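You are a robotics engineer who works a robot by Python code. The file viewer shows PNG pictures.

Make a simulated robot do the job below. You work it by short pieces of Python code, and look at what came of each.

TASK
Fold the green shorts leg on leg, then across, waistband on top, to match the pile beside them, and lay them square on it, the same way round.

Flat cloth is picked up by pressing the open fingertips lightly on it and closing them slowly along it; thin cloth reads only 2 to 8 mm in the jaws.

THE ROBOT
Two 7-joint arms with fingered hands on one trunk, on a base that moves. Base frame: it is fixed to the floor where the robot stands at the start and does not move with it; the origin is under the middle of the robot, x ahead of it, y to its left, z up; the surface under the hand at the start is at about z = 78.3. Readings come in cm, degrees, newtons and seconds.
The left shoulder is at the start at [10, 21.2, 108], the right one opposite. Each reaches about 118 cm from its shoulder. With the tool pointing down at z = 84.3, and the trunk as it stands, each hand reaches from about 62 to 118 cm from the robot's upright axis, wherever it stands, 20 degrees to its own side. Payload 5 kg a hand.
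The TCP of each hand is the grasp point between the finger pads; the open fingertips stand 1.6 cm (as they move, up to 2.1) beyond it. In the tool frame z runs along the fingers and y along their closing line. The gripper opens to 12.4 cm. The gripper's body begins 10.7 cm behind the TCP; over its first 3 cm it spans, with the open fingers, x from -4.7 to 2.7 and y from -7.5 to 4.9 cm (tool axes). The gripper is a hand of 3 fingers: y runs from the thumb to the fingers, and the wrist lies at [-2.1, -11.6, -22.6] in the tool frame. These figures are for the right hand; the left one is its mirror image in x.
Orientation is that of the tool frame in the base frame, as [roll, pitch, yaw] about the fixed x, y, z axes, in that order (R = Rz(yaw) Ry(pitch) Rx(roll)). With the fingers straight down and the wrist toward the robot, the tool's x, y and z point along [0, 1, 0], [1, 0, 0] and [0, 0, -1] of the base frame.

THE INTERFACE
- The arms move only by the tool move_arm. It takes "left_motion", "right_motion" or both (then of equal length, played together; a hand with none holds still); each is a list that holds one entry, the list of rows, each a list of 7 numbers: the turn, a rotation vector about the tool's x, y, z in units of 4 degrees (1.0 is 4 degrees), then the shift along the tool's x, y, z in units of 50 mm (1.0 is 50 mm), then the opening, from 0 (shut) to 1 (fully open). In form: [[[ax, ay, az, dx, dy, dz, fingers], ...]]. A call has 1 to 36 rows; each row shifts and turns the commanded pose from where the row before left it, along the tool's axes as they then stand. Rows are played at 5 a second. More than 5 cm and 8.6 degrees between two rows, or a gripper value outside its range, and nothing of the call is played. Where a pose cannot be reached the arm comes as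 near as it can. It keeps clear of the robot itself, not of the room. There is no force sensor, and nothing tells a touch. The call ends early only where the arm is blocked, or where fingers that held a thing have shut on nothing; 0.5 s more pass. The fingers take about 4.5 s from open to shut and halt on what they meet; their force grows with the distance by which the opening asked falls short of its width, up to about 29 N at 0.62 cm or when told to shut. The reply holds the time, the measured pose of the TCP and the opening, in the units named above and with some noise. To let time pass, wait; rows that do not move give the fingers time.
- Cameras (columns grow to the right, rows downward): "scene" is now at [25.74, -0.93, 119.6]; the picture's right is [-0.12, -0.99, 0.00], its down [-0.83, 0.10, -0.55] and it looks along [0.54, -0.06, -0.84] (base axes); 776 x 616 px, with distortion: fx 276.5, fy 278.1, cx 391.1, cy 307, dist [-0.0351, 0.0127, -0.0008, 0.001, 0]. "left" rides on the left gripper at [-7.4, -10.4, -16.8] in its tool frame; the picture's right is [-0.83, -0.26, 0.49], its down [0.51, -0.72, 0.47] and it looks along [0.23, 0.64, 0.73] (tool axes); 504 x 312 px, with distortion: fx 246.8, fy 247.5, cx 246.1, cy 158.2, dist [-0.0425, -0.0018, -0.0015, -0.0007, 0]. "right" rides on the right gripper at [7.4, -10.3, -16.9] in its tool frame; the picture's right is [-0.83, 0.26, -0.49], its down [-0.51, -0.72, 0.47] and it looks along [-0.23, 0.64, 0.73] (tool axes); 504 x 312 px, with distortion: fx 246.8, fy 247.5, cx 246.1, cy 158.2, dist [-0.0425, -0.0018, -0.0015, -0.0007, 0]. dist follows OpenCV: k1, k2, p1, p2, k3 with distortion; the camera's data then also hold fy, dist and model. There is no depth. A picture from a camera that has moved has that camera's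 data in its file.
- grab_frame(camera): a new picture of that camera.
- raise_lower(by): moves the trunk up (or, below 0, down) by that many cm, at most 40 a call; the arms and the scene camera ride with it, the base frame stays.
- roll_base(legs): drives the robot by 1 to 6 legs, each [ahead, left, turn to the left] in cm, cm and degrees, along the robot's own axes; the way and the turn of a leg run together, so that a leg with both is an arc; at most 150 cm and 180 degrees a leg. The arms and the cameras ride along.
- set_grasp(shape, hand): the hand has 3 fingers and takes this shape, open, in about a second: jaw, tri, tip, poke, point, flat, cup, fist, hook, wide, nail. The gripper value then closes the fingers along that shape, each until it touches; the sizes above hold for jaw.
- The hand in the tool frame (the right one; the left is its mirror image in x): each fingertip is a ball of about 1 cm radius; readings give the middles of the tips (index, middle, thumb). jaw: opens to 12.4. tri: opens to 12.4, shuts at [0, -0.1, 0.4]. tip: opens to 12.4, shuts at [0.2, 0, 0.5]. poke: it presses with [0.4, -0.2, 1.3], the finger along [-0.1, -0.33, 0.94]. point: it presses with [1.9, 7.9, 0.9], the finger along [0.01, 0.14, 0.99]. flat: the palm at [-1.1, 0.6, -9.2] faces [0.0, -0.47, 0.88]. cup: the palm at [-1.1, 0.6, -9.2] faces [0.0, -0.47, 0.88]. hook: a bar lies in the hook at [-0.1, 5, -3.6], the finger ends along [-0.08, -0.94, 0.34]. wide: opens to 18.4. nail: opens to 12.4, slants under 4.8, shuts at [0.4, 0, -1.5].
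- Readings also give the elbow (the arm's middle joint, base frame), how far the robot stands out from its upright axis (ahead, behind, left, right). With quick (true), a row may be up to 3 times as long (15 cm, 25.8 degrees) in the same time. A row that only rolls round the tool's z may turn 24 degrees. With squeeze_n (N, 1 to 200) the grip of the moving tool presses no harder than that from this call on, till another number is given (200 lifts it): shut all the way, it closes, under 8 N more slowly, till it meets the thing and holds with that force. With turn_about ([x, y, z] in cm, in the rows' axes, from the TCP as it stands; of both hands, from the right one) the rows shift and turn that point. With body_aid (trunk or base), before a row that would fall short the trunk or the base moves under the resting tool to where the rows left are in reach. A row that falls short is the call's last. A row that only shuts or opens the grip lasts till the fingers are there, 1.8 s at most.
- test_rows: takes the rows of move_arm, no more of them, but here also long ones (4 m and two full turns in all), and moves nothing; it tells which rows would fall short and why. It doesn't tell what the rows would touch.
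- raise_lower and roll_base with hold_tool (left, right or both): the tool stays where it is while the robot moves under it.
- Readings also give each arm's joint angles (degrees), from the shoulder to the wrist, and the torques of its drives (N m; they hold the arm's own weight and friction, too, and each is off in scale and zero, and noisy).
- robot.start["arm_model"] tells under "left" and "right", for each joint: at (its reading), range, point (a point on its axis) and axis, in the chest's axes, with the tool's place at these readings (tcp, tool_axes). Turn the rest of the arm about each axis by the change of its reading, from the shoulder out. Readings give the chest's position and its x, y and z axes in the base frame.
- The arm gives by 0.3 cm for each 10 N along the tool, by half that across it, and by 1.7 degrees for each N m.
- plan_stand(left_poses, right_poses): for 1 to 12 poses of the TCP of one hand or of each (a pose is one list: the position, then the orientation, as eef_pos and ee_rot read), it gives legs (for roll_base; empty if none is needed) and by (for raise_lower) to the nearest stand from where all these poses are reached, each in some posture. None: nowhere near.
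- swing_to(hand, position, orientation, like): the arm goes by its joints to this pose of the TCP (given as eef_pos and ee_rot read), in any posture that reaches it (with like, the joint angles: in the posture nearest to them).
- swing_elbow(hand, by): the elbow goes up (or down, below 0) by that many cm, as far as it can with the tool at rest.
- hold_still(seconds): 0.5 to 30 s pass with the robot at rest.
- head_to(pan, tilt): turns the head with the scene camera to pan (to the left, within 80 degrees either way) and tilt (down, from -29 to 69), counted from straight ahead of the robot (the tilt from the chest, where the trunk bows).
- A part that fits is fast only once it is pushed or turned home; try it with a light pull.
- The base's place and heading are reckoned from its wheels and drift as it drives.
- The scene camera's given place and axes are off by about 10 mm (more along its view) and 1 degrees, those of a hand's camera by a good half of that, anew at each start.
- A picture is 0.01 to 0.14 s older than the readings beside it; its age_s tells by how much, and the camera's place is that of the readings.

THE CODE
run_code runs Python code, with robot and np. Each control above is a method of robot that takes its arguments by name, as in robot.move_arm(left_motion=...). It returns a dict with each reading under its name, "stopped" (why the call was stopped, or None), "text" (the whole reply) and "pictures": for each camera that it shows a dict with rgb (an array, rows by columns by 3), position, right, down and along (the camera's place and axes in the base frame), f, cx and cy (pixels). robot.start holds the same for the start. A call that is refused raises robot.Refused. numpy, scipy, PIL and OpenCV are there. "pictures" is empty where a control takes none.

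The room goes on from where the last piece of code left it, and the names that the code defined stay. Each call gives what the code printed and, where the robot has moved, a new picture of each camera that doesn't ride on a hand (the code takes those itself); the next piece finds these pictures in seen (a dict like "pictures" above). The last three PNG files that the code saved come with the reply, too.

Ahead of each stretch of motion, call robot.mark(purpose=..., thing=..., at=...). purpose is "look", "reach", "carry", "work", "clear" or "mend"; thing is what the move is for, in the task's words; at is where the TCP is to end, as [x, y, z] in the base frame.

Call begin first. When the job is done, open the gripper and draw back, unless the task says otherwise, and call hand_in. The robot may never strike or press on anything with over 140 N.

Request:
begin()

```text
The code runs in /workdir/runs/start0.
time_s: 0.0
left_eef_pos: [75.62, 32.73, 106.93]
left_ee_rot: [179.6, -0.1, 89.8]
left_grip_width: 12.36
left_shape: jaw
left_fingertips: [[-0.93, 7.07, 0.38], [1.59, 7.14, 0.49], [-0.08, -7.22, 0.31]]
left_joint angles: [97.9, 40.4, -16.9, 108.7, 49.3, -115.3, 27.3]
left_joint torques: [36.87, 8.01, 10.71, 2.72, -0.61, 1.17, 0.34]
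left_elbow: [44.3, 51.39, 93.19]
right_eef_pos: [64.18, -27.09, 101.58]
right_ee_rot: [179.9, -0.2, 89.5]
right_grip_width: 12.36
right_shape: jaw
right_fingertips: [[0.8, 7.09, 0.42], [-1.66, 7.18, 0.44], [-0.09, -7.18, 0.25]]
right_joint angles: [99.1, 58.2, -32.5, 129.1, -114.5, 105.3, -128.0]
right_joint torques: [22.32, 11.25, 7.48, -1.38, -1.08, -1.13, 0.01]
right_elbow: [35.31, -60.79, 98.28]
trunk travel left (down, up): [-26.8, 29.5]
robot x, y, heading: [-0.22, 0.11, 0.1]
stands out: [85.0, 30.0, 61.0, 70.0]
chest position: [8.44, -0.01, 109.18]
chest axes: [[0.8041, 0.0, -0.5945], [0.0, 1.0, 0.0], [0.5945, 0.0, 0.8041]]
head pan, tilt: [-6.8, 57.0]
at 0 s; pictures: scene
```

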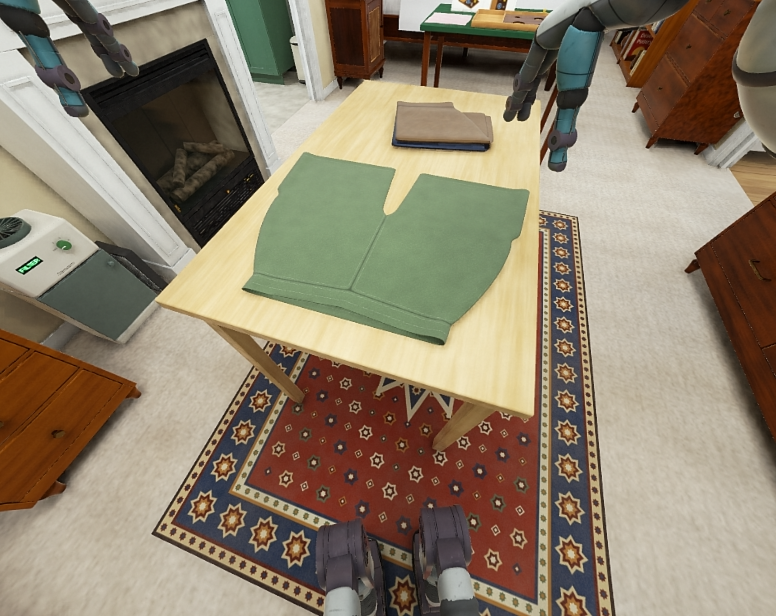

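```python
import numpy as np, cv2
from PIL import Image
print(robot.start.keys())
p=robot.start['pictures']['scene']
print({k:(v if k!='rgb' else v.shape) for k,v in p.items()})
print(robot.start['arm_model'])
print(robot.start['text'])
r=robot.grab_frame(camera='scene')
print(r.keys()); print(r['text'])
S0=r['pictures']['scene']
im=Image.fromarray(S0['rgb'])
im.crop((220,70,560,370)).resize((1360,1200),Image.LANCZOS).save('a.png')
im.crop((370,80,520,170)).resize((1500,900),Image.LANCZOS).save('b.png')
```

```text
dict_keys(['stopped', 'text', 'time_s', 'left_eef_pos', 'left_ee_rot', 'left_grip_width', 'left_shape', 'left_fingertips', 'left_joint angles', 'left_joint torques', 'left_elbow', 'right_eef_pos', 'right_ee_rot', 'right_grip_width', 'right_shape', 'right_fingertips', 'right_joint angles', 'right_joint torques', 'right_elbow', 'trunk travel left (down, up)', 'robot x, y, heading', 'stands out', 'chest position', 'chest axes', 'head pan, tilt', 'pictures', 'arm_model'])
{'position': array([ 25.74,  -0.93, 119.6 ]), 'right': array([-0.1182, -0.993 ,  0.    ]), 'down': array([-0.8325,  0.0991, -0.5451]), 'along': array([ 0.5413, -0.0644, -0.8384]), 'f': 276.5, 'cx': 391.1, 'cy': 307.0, 'fy': 278.1, 'dist': array([-0.0351,  0.0127, -0.0008,  0.001 ,  0.    ]), 'model': 'radial', 'age_s': 0.05, 'rgb': (616, 776, 3)}
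{'left': {'at': [97.9, 40.36, -16.9, 108.67, 49.31, -115.35, 27.32], 'range': [[-66.0, 170.0], [-23.0, 147.0], [-147.0, 147.0], [2.0, 144.0], [-164.0, 164.0], [-115.0, 115.0], [-172.0, 172.0]], 'point': [[2.0, 12.79, 0.0], [2.0, 21.17, 0.0], [12.83, 30.47, 1.5], [38.31, 51.35, 8.51], [38.26, 47.41, 22.54], [32.56, 34.88, 49.23], [37.85, 34.87, 47.71]], 'axis': [[0.0, -1.0, 0.0], [-0.1375, 0.0, 0.9905], [-0.7548, -0.6475, -0.1048], [0.6537, -0.7291, -0.2028], [0.1897, 0.4172, -0.8888], [-0.1294, -0.8867, -0.4439], [-0.9608, 0.0014, 0.2773]], 'slides': [False, False, False, False, False, False, False], 'tcp': [55.36, 32.72, 38.15], 'tool_axes': [[0.0025, 1.0, 0.0033], [0.7997, -0.0039, 0.6004], [0.6004, 0.0012, -0.7997]]}, 'right': {'at': [99.1, 58.22, -32.46, 129.06, -114.49, 105.31, -127.99], 'range': [[-66.0, 170.0], [-23.0, 147.0], [-147.0, 147.0], [2.0, 144.0], [-164.0, 164.0], [-115.0, 115.0], [-172.0, 172.0]], 'point': [[2.0, -12.8, 0.0], [2.0, -21.17, 0.0], [9.46, -33.37, 1.2], [28.02, -60.83, 7.24], [29.03, -51.89, 18.71], [26.59, -29.21, 38.24], [31.86, -29.22, 36.68]], 'axis': [[0.0, -1.0, 0.0], [0.1582, 0.0, -0.9874], [0.5201, -0.8501, 0.0833], [-0.7931, -0.4444, 0.4165], [-0.0815, 0.7551, 0.6505], [-0.2205, 0.6228, -0.7506], [0.959, -0.002, -0.2834]], 'slides': [False, False, False, False, False, False, False], 'tcp': [49.32, -27.09, 27.03], 'tool_axes': [[0.0046, 1.0, 0.0083], [0.8035, -0.0086, 0.5953], [0.5953, 0.0039, -0.8035]]}}
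time_s: 0.0
left_eef_pos: [75.62, 32.73, 106.93]
left_ee_rot: [179.6, -0.1, 89.8]
left_grip_width: 12.36
left_shape: jaw
left_fingertips: [[-0.93, 7.07, 0.38], [1.59, 7.14, 0.49], [-0.08, -7.22, 0.31]]
left_joint angles: [97.9, 40.4, -16.9, 108.7, 49.3, -115.3, 27.3]
left_joint torques: [36.87, 8.01, 10.71, 2.72, -0.61, 1.17, 0.34]
left_elbow: [44.3, 51.39, 93.19]
right_eef_pos: [64.18, -27.09, 101.58]
right_ee_rot: [179.9, -0.2, 89.5]
right_grip_width: 12.36
right_shape: jaw
right_fingertips: [[0.8, 7.09, 0.42], [-1.66, 7.18, 0.44], [-0.09, -7.18, 0.25]]
right_joint angles: [99.1, 58.2, -32.5, 129.1, -114.5, 105.3, -128.0]
right_joint torques: [22.32, 11.25, 7.48, -1.38, -1.08, -1.13, 0.01]
right_elbow: [35.31, -60.79, 98.28]
trunk travel left (down, up): [-26.8, 29.5]
robot x, y, heading: [-0.22, 0.11, 0.1]
stands out: [85.0, 30.0, 61.0, 70.0]
chest position: [8.44, -0.01, 109.18]
chest axes: [[0.8041, 0.0, -0.5945], [0.0, 1.0, 0.0], [0.5945, 0.0, 0.8041]]
head pan, tilt: [-6.8, 57.0]
dict_keys(['stopped', 'text', 'taken', 'pictures'])
taken
at 0 s; pictures: a.png, b.png
```

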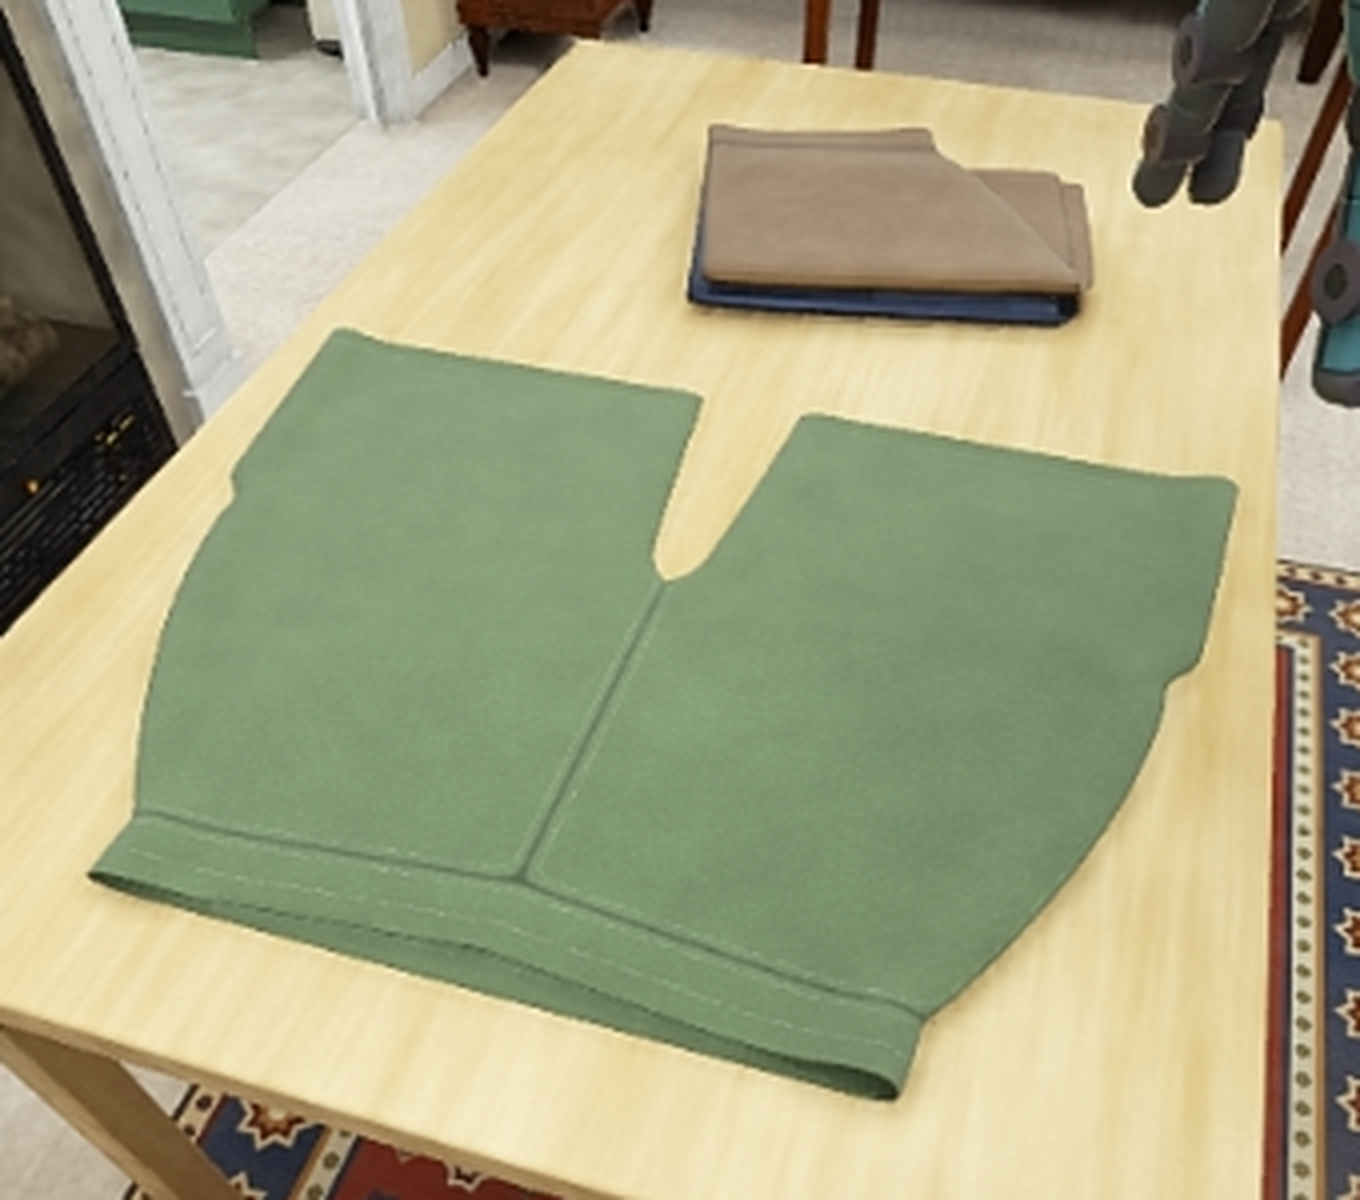

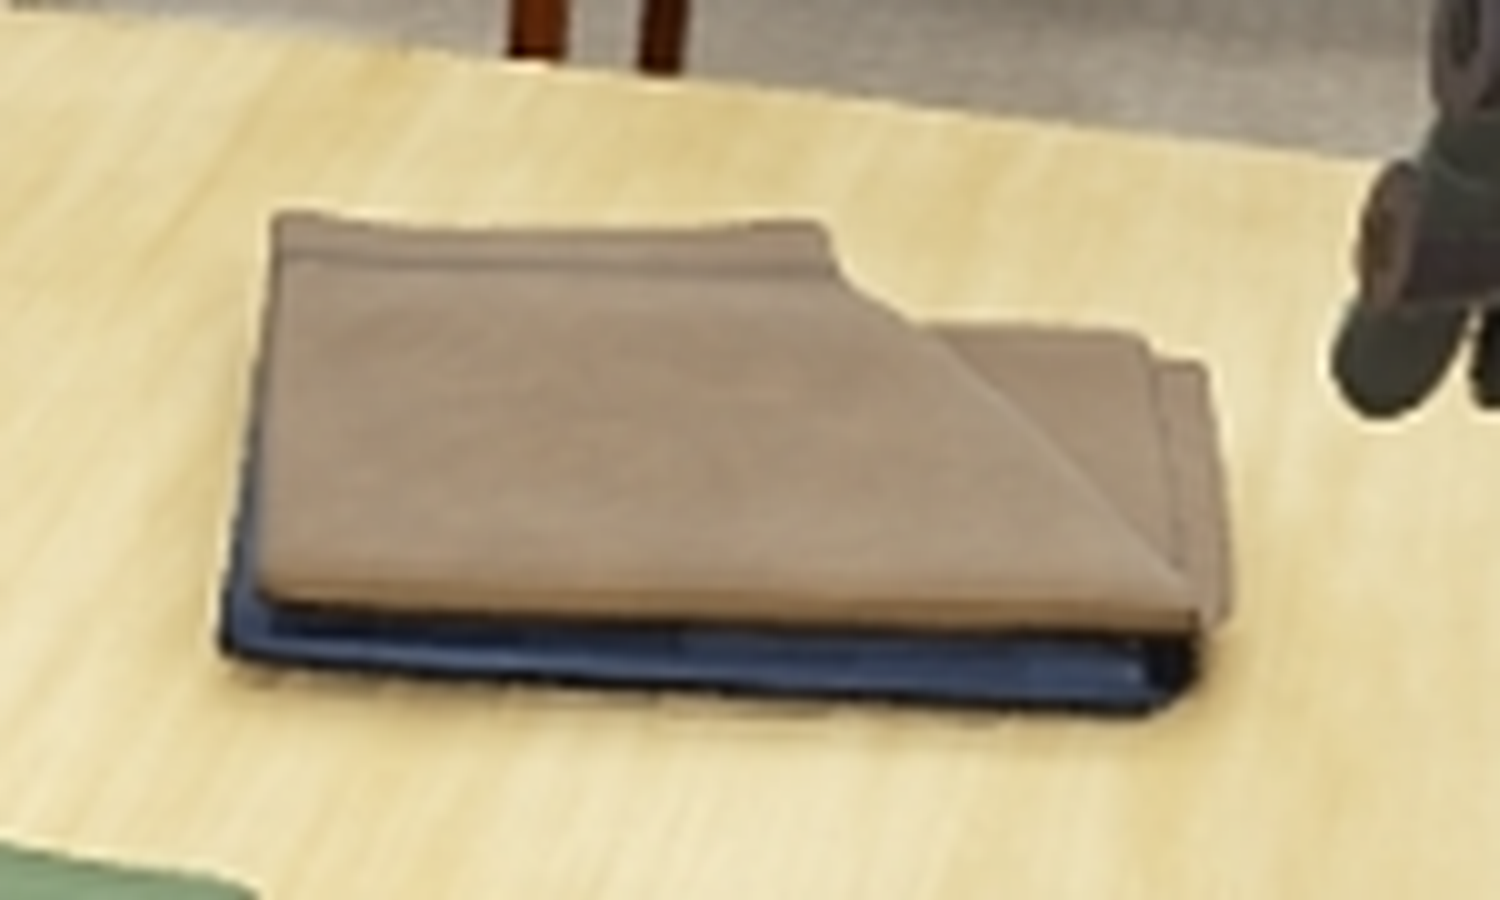

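```python
ZT=78.3
def Kof(p): return np.array([[p['f'],0,p['cx']],[0,p.get('fy',p['f']),p['cy']],[0,0,1.]])
def Rof(p): return np.stack([p['right'],p['down'],p['along']],0)
def ray(p,u,v):
    n=cv2.undistortPoints(np.array([[[u,v]]],float),Kof(p),np.array(p['dist']))[0,0]
    d=Rof(p).T@np.array([n[0],n[1],1.]); return d/np.linalg.norm(d)
def bp(p,u,v,z=ZT):
    d=ray(p,u,v); o=np.array(p['position']); return o+d*(z-o[2])/d[2]
def proj(p,P):
    P=np.atleast_2d(P).astype(float); c=(P-np.array(p['position']))@Rof(p).T
    x=c[:,0]/c[:,2]; y=c[:,1]/c[:,2]; k1,k2,p1,p2,k3=p['dist']; r2=x*x+y*y
    f=1+k1*r2+k2*r2*r2+k3*r2**3
    xd=x*f+2*p1*x*y+p2*(r2+2*x*x); yd=y*f+p1*(r2+2*y*y)+2*p2*x*y
    uv=np.stack([p['f']*xd+p['cx'],p.get('fy',p['f'])*yd+p['cy']],1)
    uv[(c[:,2]<=0)|(r2>4)]=-1000
    return uv
def top(p,x0,x1,y0,y1,z=ZT,s=10,grid=10,name=None):
    xs=np.arange(x1,x0,-1/s); ys=np.arange(y1,y0,-1/s)
    X,Y=np.meshgrid(xs,ys,indexing='ij')
    uv=proj(p,np.stack([X.ravel(),Y.ravel(),np.full(X.size,z)],1)).reshape(X.shape+(2,)).astype(np.float32)
    im=cv2.remap(p['rgb'],uv[...,0],uv[...,1],cv2.INTER_CUBIC)
    im=np.ascontiguousarray(im)
    if grid:
        ov=im.copy()
        for x in np.arange(np.ceil(x0/grid)*grid,x1,grid):
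            r=int(round((x1-x)*s)); cv2.line(ov,(0,r),(im.shape[1],r),(0,0,255),1); cv2.putText(im,'%d'%x,(2,r-2),0,0.5,(255,0,0),1); cv2.putText(ov,'%d'%x,(2,r-2),0,0.5,(255,0,0),1)
        for y in np.arange(np.ceil(y0/grid)*grid,y1,grid):
            c=int(round((y1-y)*s)); cv2.line(ov,(c,0),(c,im.shape[0]),(0,0,255),1); cv2.putText(im,'%d'%y,(c+2,14),0,0.5,(255,0,0),1); cv2.putText(ov,'%d'%y,(c+2,14),0,0.5,(255,0,0),1)
        im=cv2.addWeighted(im,0.65,ov,0.35,0)
    if name: Image.fromarray(im).save(name)
    return im
top(S0,20,160,-50,60,name='a.png',s=9)
L0=robot.grab_frame(camera='left')['pictures']['left']; R0=robot.grab_frame(camera='right')['pictures']['right']
Image.fromarray(L0['rgb']).resize((1512,936),Image.LANCZOS).save('b.png')
Image.fromarray(R0['rgb']).resize((1512,936),Image.LANCZOS).save('c.png')
for q in (L0,R0): print({k:(v if k!='rgb' else v.shape) for k,v in q.items()})
```

```text
{'position': array([ 65.07,  25.31, 123.66]), 'right': array([-0.2614, -0.828 , -0.496 ]), 'down': array([-0.7162,  0.5109, -0.4754]), 'along': array([ 0.6471,  0.231 , -0.7266]), 'f': 246.8, 'cx': 246.1, 'cy': 158.2, 'fy': 247.5, 'dist': array([-0.0425, -0.0018, -0.0015, -0.0007,  0.    ]), 'model': 'radial', 'age_s': 0.027, 'rgb': (312, 504, 3)}
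{'position': array([ 53.86, -19.68, 118.49]), 'right': array([ 0.2542, -0.8348,  0.4884]), 'down': array([-0.7256, -0.4984, -0.4744]), 'along': array([ 0.6395, -0.2338, -0.7324]), 'f': 246.8, 'cx': 246.1, 'cy': 158.2, 'fy': 247.5, 'dist': array([-0.0425, -0.0018, -0.0015, -0.0007,  0.    ]), 'model': 'radial', 'age_s': 0.023, 'rgb': (312, 504, 3)}
at 0 s; pictures: a.png, b.png, c.png
```

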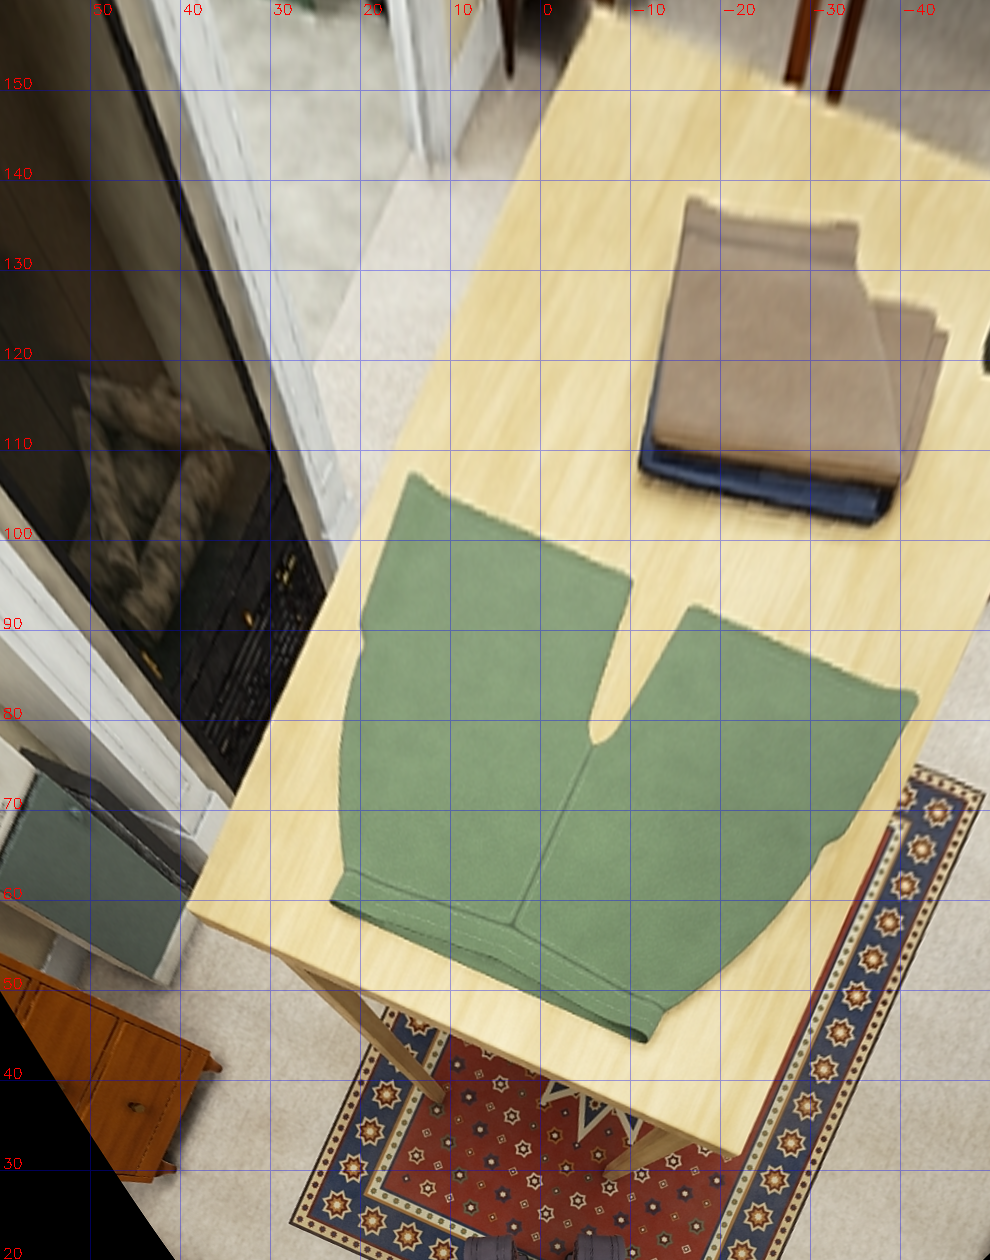

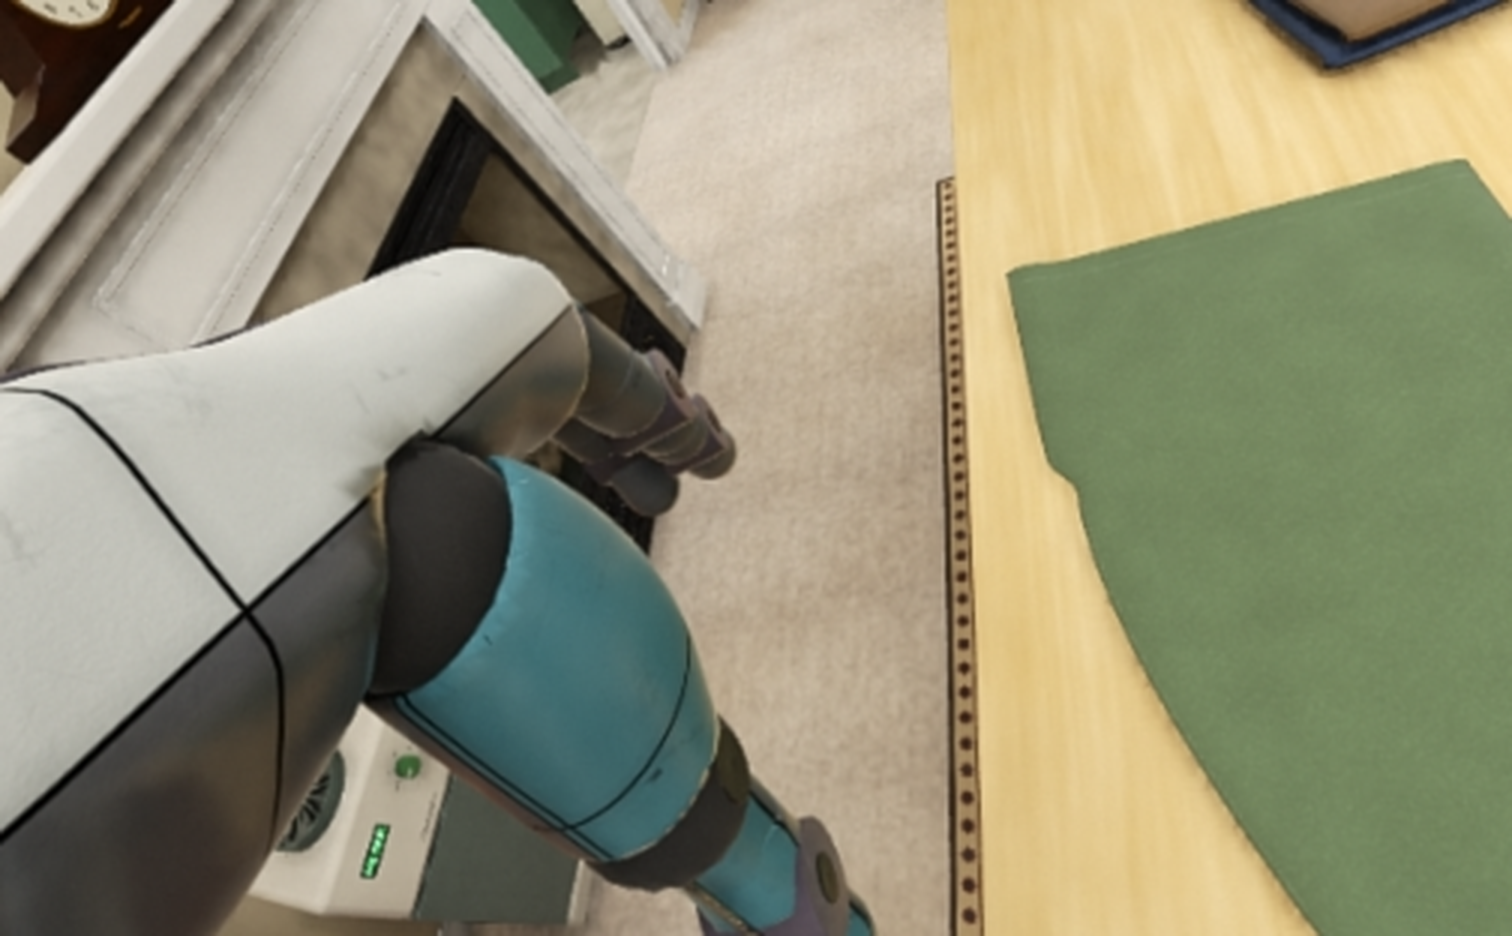

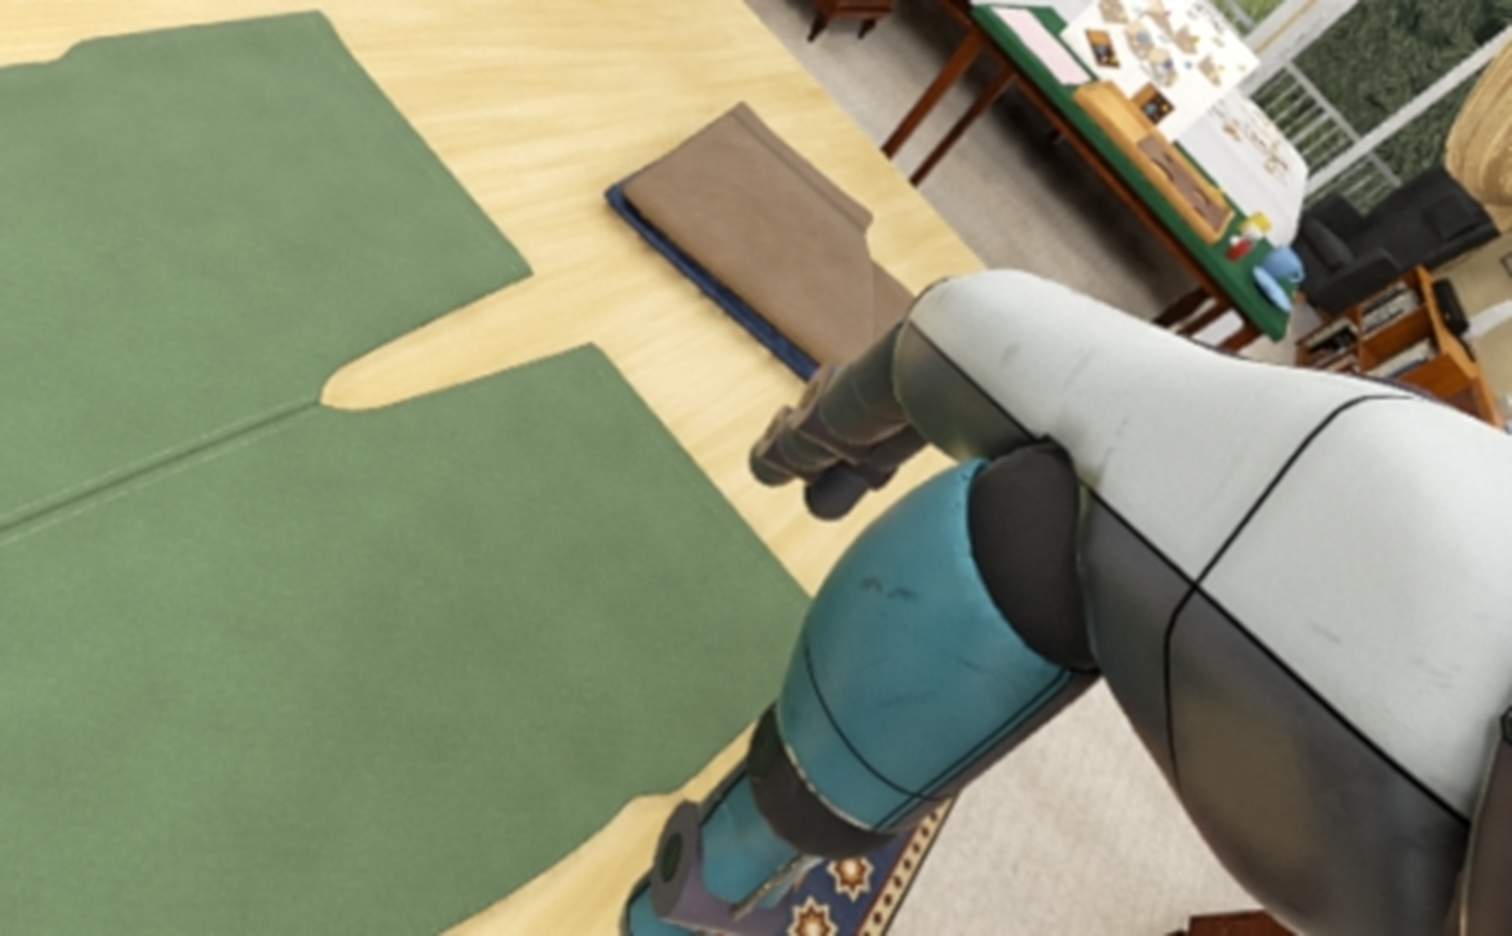

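```python
a=top(S0,60,145,-50,30,s=8); b=top(R0,60,145,-50,30,s=8); c=top(L0,60,145,-50,30,s=8)
Image.fromarray(np.hstack([a,b,c])).save('a.png')
def tri(obs):
    A=np.zeros((3,3));bb=np.zeros(3)
    for p,u,v in obs:
        d=ray(p,u,v);M=np.eye(3)-np.outer(d,d);A+=M;bb+=M@np.array(p['position'])
    X=np.linalg.solve(A,bb)
    return X.round(2),[ (proj(p,X)[0]-[u,v]).round(1).tolist() for p,u,v in obs]
def sa(x,y): return (S0,220+(x+.5)/4-.5,70+(y+.5)/4-.5)
def sb(x,y): return (S0,370+(x+.5)/10-.5,80+(y+.5)/10-.5)
def h3(p,x,y): return (p,(x+.5)/3-.5,(y+.5)/3-.5)
print('crotch',tri([sa(668,580),h3(R0,321,402)]))
print('L inner hem',tri([sa(702,397),h3(R0,533,272),h3(L0,1467,159)]))
print('L outer hem',tri([sa(338,327),h3(R0,320,10),h3(L0,1006,273)]))
print('R inner hem',tri([sa(803,415),h3(R0,593,343)]))
print('blue NL',tri([sb(220,650),h3(R0,605,195),h3(L0,1328,70)]))
print('brown NL',tri([sb(258,585),h3(R0,622,188),h3(L0,1345,38)]))
print('brown FL',tri([sb(275,213),h3(R0,742,102)]))
print('brown FR',tri([sb(825,224),h3(R0,872,217)]))
for n,uv in dict(dresser_foot=(687,271),dresser2=(776,430),lcab=(137,395),leg1=(300,402),leg2=(437,449),toeL=(345,522),toeR=(445,508),chair=(541,165),far_dresser=(650,146)).items(): print(n,bp(S0,*uv,z=0).round(1))
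for n,uv in dict(NL=(156,300),NR=(533,416),FL=(364,80),FR=(540,100)).items(): print(n,bp(S0,*uv).round(1))
```

```text
crotch (array([78.73, -6.54, 76.76]), [[1.6, 1.3], [-1.0, -2.6]])
L inner hem (array([ 95.21, -11.51,  78.77]), [[4.7, -1.4], [-3.1, -2.1], [-3.1, 3.0]])
L outer hem (array([108.68,  13.58,  78.  ]), [[3.2, -1.0], [-1.5, -1.5], [-1.5, 2.6]])
R inner hem (array([ 95.73, -17.94,  75.85]), [[2.1, 1.8], [-1.0, -3.1]])
blue NL (array([107.57, -12.19,  79.01]), [[4.9, -1.7], [-2.6, -2.4], [-2.6, 3.8]])
brown NL (array([107.37, -13.23,  80.84]), [[4.9, -1.8], [-2.3, -2.8], [-2.5, 4.6]])
brown FL (array([144.81, -17.79,  75.08]), [[1.3, 2.1], [-0.0, -2.4]])
brown FR (array([139.15, -37.81,  75.91]), [[2.2, 2.3], [-0.6, -3.1]])
dresser_foot [ 107.1 -182.2    0. ]
dresser2 [  25.7 -157.5    0. ]
lcab [ 70.7 105.6  -0. ]
leg1 [60. 34.  0.]
leg2 [ 35.6 -20.1   0. ]
toeL [16.8 16.3  0. ]
toeR [ 16.6 -19.1   0. ]
chair [ 220.7 -143.     0. ]
far_dresser [ 238.7 -249.     0. ]
NL [59.  38.9 78.3]
NR [ 31.6 -22.1  78.3]
FL [158.9  -5.9  78.3]
FR [133.3 -67.3  78.3]
at 0 s; pictures: a.png
```

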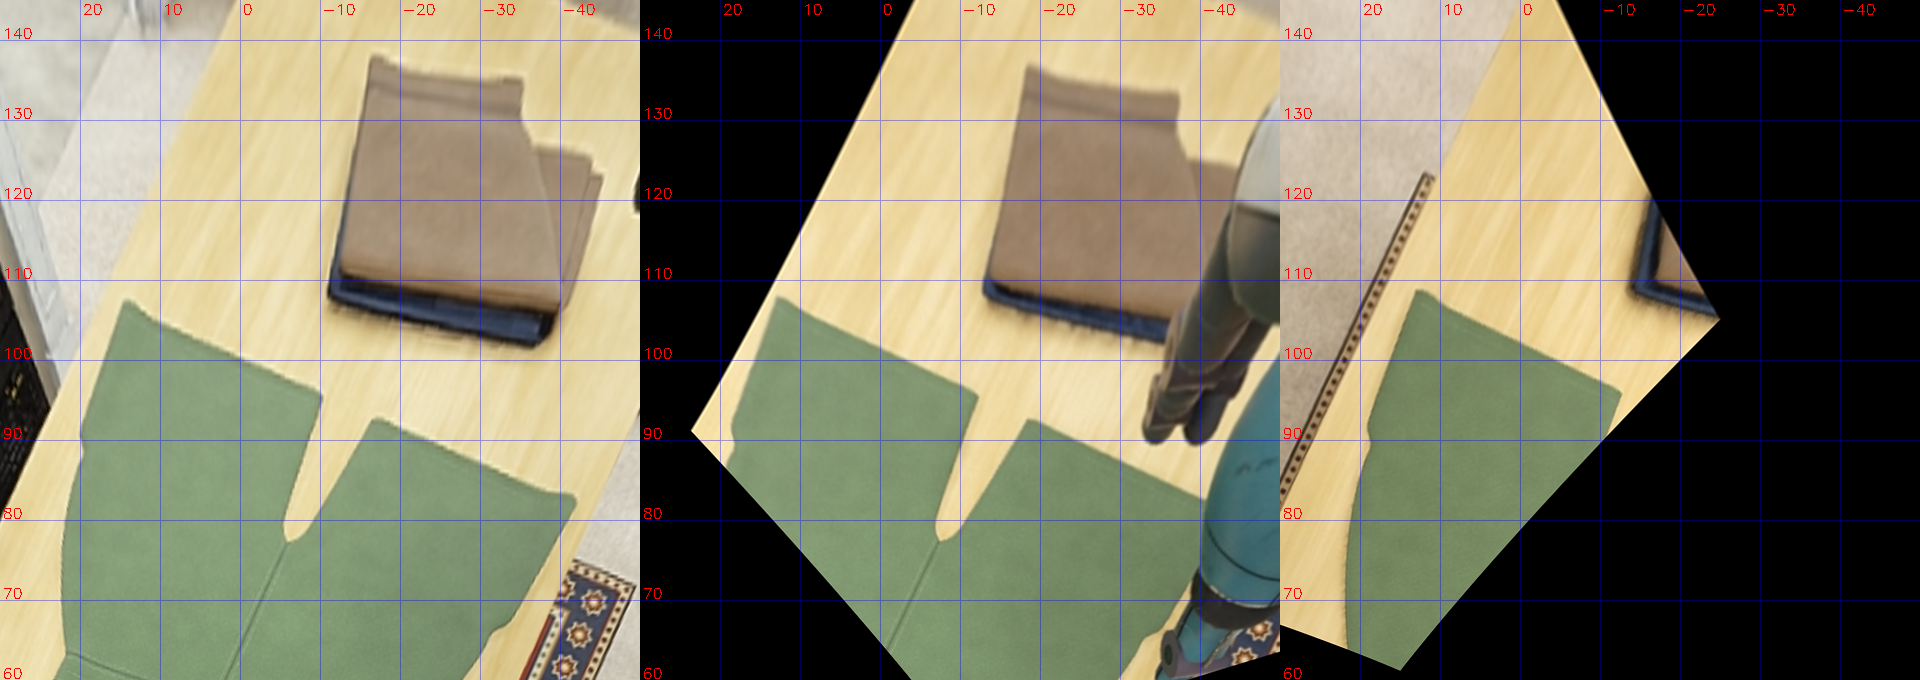

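```python
from scipy.spatial.transform import Rotation as Ro
def RofE(e): return Ro.from_euler('xyz',e,degrees=True).as_matrix()
st=robot.start
def tipsW(st,h): return np.array(st[h+'_eef_pos'])+np.array(st[h+'_fingertips'])@RofE(st[h+'_ee_rot']).T
def crop(p,cx,cy,w,h,s,pts=None,rad=None):
    x0=int(cx-w/2);y0=int(cy-h/2)
    im=np.array(Image.fromarray(p['rgb']).crop((x0,y0,x0+w,y0+h)).resize((w*s,h*s),Image.BICUBIC))
    if pts is not None:
        for P in pts:
            uv=proj(p,P)[0]; d=(P-p['position'])@p['along']
            cv2.circle(im,(int((uv[0]-x0+.5)*s),int((uv[1]-y0+.5)*s)),int(p['f']/d*s*(rad or 1)),(255,0,0),1)
    return im,x0,y0
ims=[]
for p,c,h in ((S0,(100,80),'left'),(S0,(535,130),'right'),(L0,(230,160),'left'),(R0,(270,160),'right')):
    im,x0,y0=crop(p,*c,100,100,7,tipsW(st,h)); ims.append(im); print(x0,y0,proj(p,tipsW(st,h)).round(1).tolist())
Image.fromarray(np.vstack([np.hstack(ims[:2]),np.hstack(ims[2:])])).save('a.png')
```

```text
50 30 [[124.0, 52.0], [106.2, 53.0], [64.7, 91.8]]
485 80 [[520.6, 107.8], [535.6, 107.2], [570.0, 156.5]]
180 110 [[231.5, 146.4], [212.4, 158.9], [268.5, 300.1]]
220 110 [[261.1, 147.5], [280.2, 159.1], [225.5, 300.8]]
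at 0 s; pictures: a.png
```

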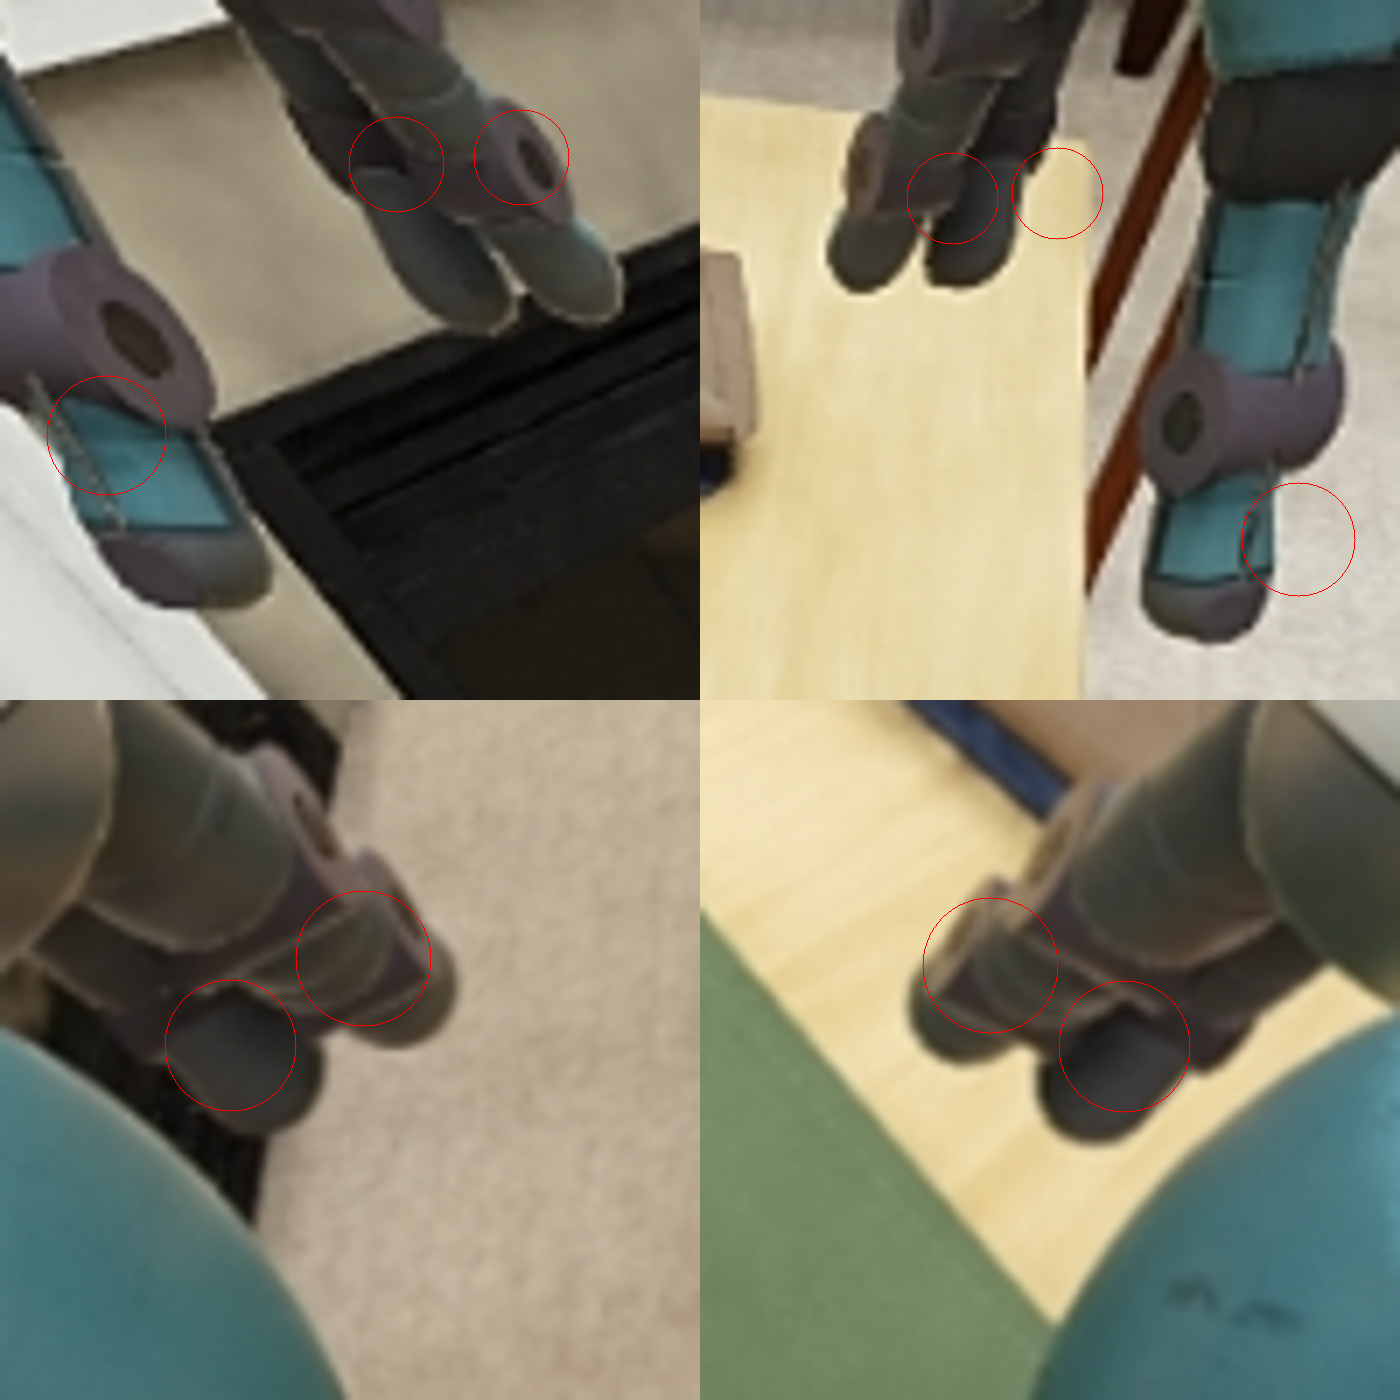

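```python
from scipy.optimize import least_squares
CAL={k:np.zeros(6) for k in ('scene','left','right')}
def cal(p,c):
    q=dict(p); R=Rof(p)  # rows = camera axes
    q['position']=np.array(p['position'])+R.T@c[:3]
    R2=Ro.from_rotvec(np.radians(c[3:])).as_matrix()@R
    q['right'],q['down'],q['along']=R2
    return q
pts={'crotch':[sa(668,580),h3(R0,321,402)],
'Lin':[sa(702,397),h3(R0,533,272),h3(L0,1467,159)],
'Lout':[sa(338,327),h3(R0,320,10),h3(L0,1006,273)],
'Rin':[sa(803,415),h3(R0,593,343)],
'Lnotch':[sa(232,495),h3(R0,63,58),h3(L0,1075,487)],
'Rnotch':[sa(1167,684),h3(R0,632,798)],
'blueNL':[sb(220,650),h3(R0,605,195),h3(L0,1328,70)],
'brNL':[sb(258,585),h3(R0,622,188),h3(L0,1345,38)],
'brFL':[sb(275,213),h3(R0,742,102)],
'brFR':[sb(825,224),h3(R0,872,217)]}
flat=['crotch','Lin','Lout','Rin','Lnotch','Rnotch']
nm=lambda p:'scene' if p is S0 else 'left' if p is L0 else 'right'
tipobs=[(S0,'left',0,131.6,68.8),(S0,'left',1,116.4,70.2),(S0,'left',2,77.4,108.8),(S0,'right',0,508.5,115.5),(S0,'right',1,522.5,114.8),(S0,'right',2,556.6,163.5),
(L0,'left',0,236.4,150.9),(L0,'left',1,216.6,162.4),(R0,'right',0,257.4,153.5),(R0,'right',1,276.4,164.1)]
names=list(pts)
def res(x):
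    C=dict(scene=x[:6],left=x[6:12],right=x[12:18]); off=x[18:24].reshape(2,3); zt=x[24]; he=dict(left=x[25:28],right=x[28:31]); P=x[31:].reshape(-1,3)
    r=[x[:3]/[.8,.8,1.3],x[3:6]/.8,x[6:9]/.45,x[9:12]/.5,x[12:15]/.45,x[15:18]/.5,x[18:24]/.3,[(zt-78.8)/.3],x[25:31]/.25]
    def cc(p):
        q=cal(p,C[nm(p)])
        if nm(p)!='scene': q['position']=q['position']+he[nm(p)]
        return q
    for n,X in zip(names,P):
        for p,u,v in pts[n]: r.append((proj(cc(p),X)[0]-[u,v])/.7)
        if n in flat: r.append([(X[2]-zt)/.15])
    for p,h,i,u,v in tipobs:
        o=off[0 if i<2 else 1]*([-1,1,1] if h=='left' else 1)
        X=tipsW(st,h)[i]+RofE(st[h+'_ee_rot'])@o+he[h]
        r.append((proj(cc(p),X)[0]-[u,v])/1.2)
    return np.concatenate(r)
x0=np.concatenate([np.zeros(24),[78.8],np.zeros(6)]+[tri(pts[n])[0] for n in names])
sol=least_squares(res,x0); x=sol.x
np.set_printoptions(suppress=True,precision=2,linewidth=160)
print(sol.cost,x[:18].reshape(3,6),x[18:24],x[24],x[25:31])
for n,X in zip(names,x[31:].reshape(-1,3)): print(n,X)
CAL=dict(scene=x[:6],left=x[6:12],right=x[12:18])
Sc=cal(S0,CAL['scene']);Lc=cal(L0,CAL['left']);Rc=cal(R0,CAL['right'])
for n,uv in dict(NL=(156,300),NR=(533,416),FL=(364,80),FR=(540,100)).items(): print(n,bp(Sc,*uv).round(1))
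top(Sc,25,140,-50,45,z=78.8,s=11,name='a.png')
a=top(Sc,60,145,-50,30,s=8,z=78.8); b=top(Rc,60,145,-50,30,s=8,z=78.8); c=top(Lc,60,145,-50,30,s=8,z=78.8)
Image.fromarray(np.hstack([a,b,c])).save('b.png')
```

```text
11.418840684022866 [[ 0.31  0.06 -1.66 -0.08 -0.23 -0.76]
 [-0.09 -0.43  0.43  0.28  0.37 -0.13]
 [ 0.14 -0.24 -0.53 -0.55  0.12  0.18]] [ 0.14 -0.03  0.25 -0.02 -0.12  0.12] 78.88008206125251 [ 0.17 -0.05 -0.19 -0.13  0.08  0.08]
crotch [77.49 -6.89 78.87]
Lin [ 95.91 -11.49  78.87]
Lout [108.46  13.74  78.98]
Rin [ 92.97 -17.92  78.86]
Lnotch [89.77 19.15 78.8 ]
Rnotch [ 65.26 -32.48  78.92]
blueNL [108.25 -12.17  79.24]
brNL [108.09 -13.24  81.07]
brFL [133.69 -17.46  80.91]
brFR [129.   -35.53  81.4 ]
NL [59.9 40.  78.3]
NR [ 30.6 -22.9  78.3]
FL [163.   -8.   78.3]
FR [134.8 -70.9  78.3]
at 0 s; pictures: a.png, b.png
```

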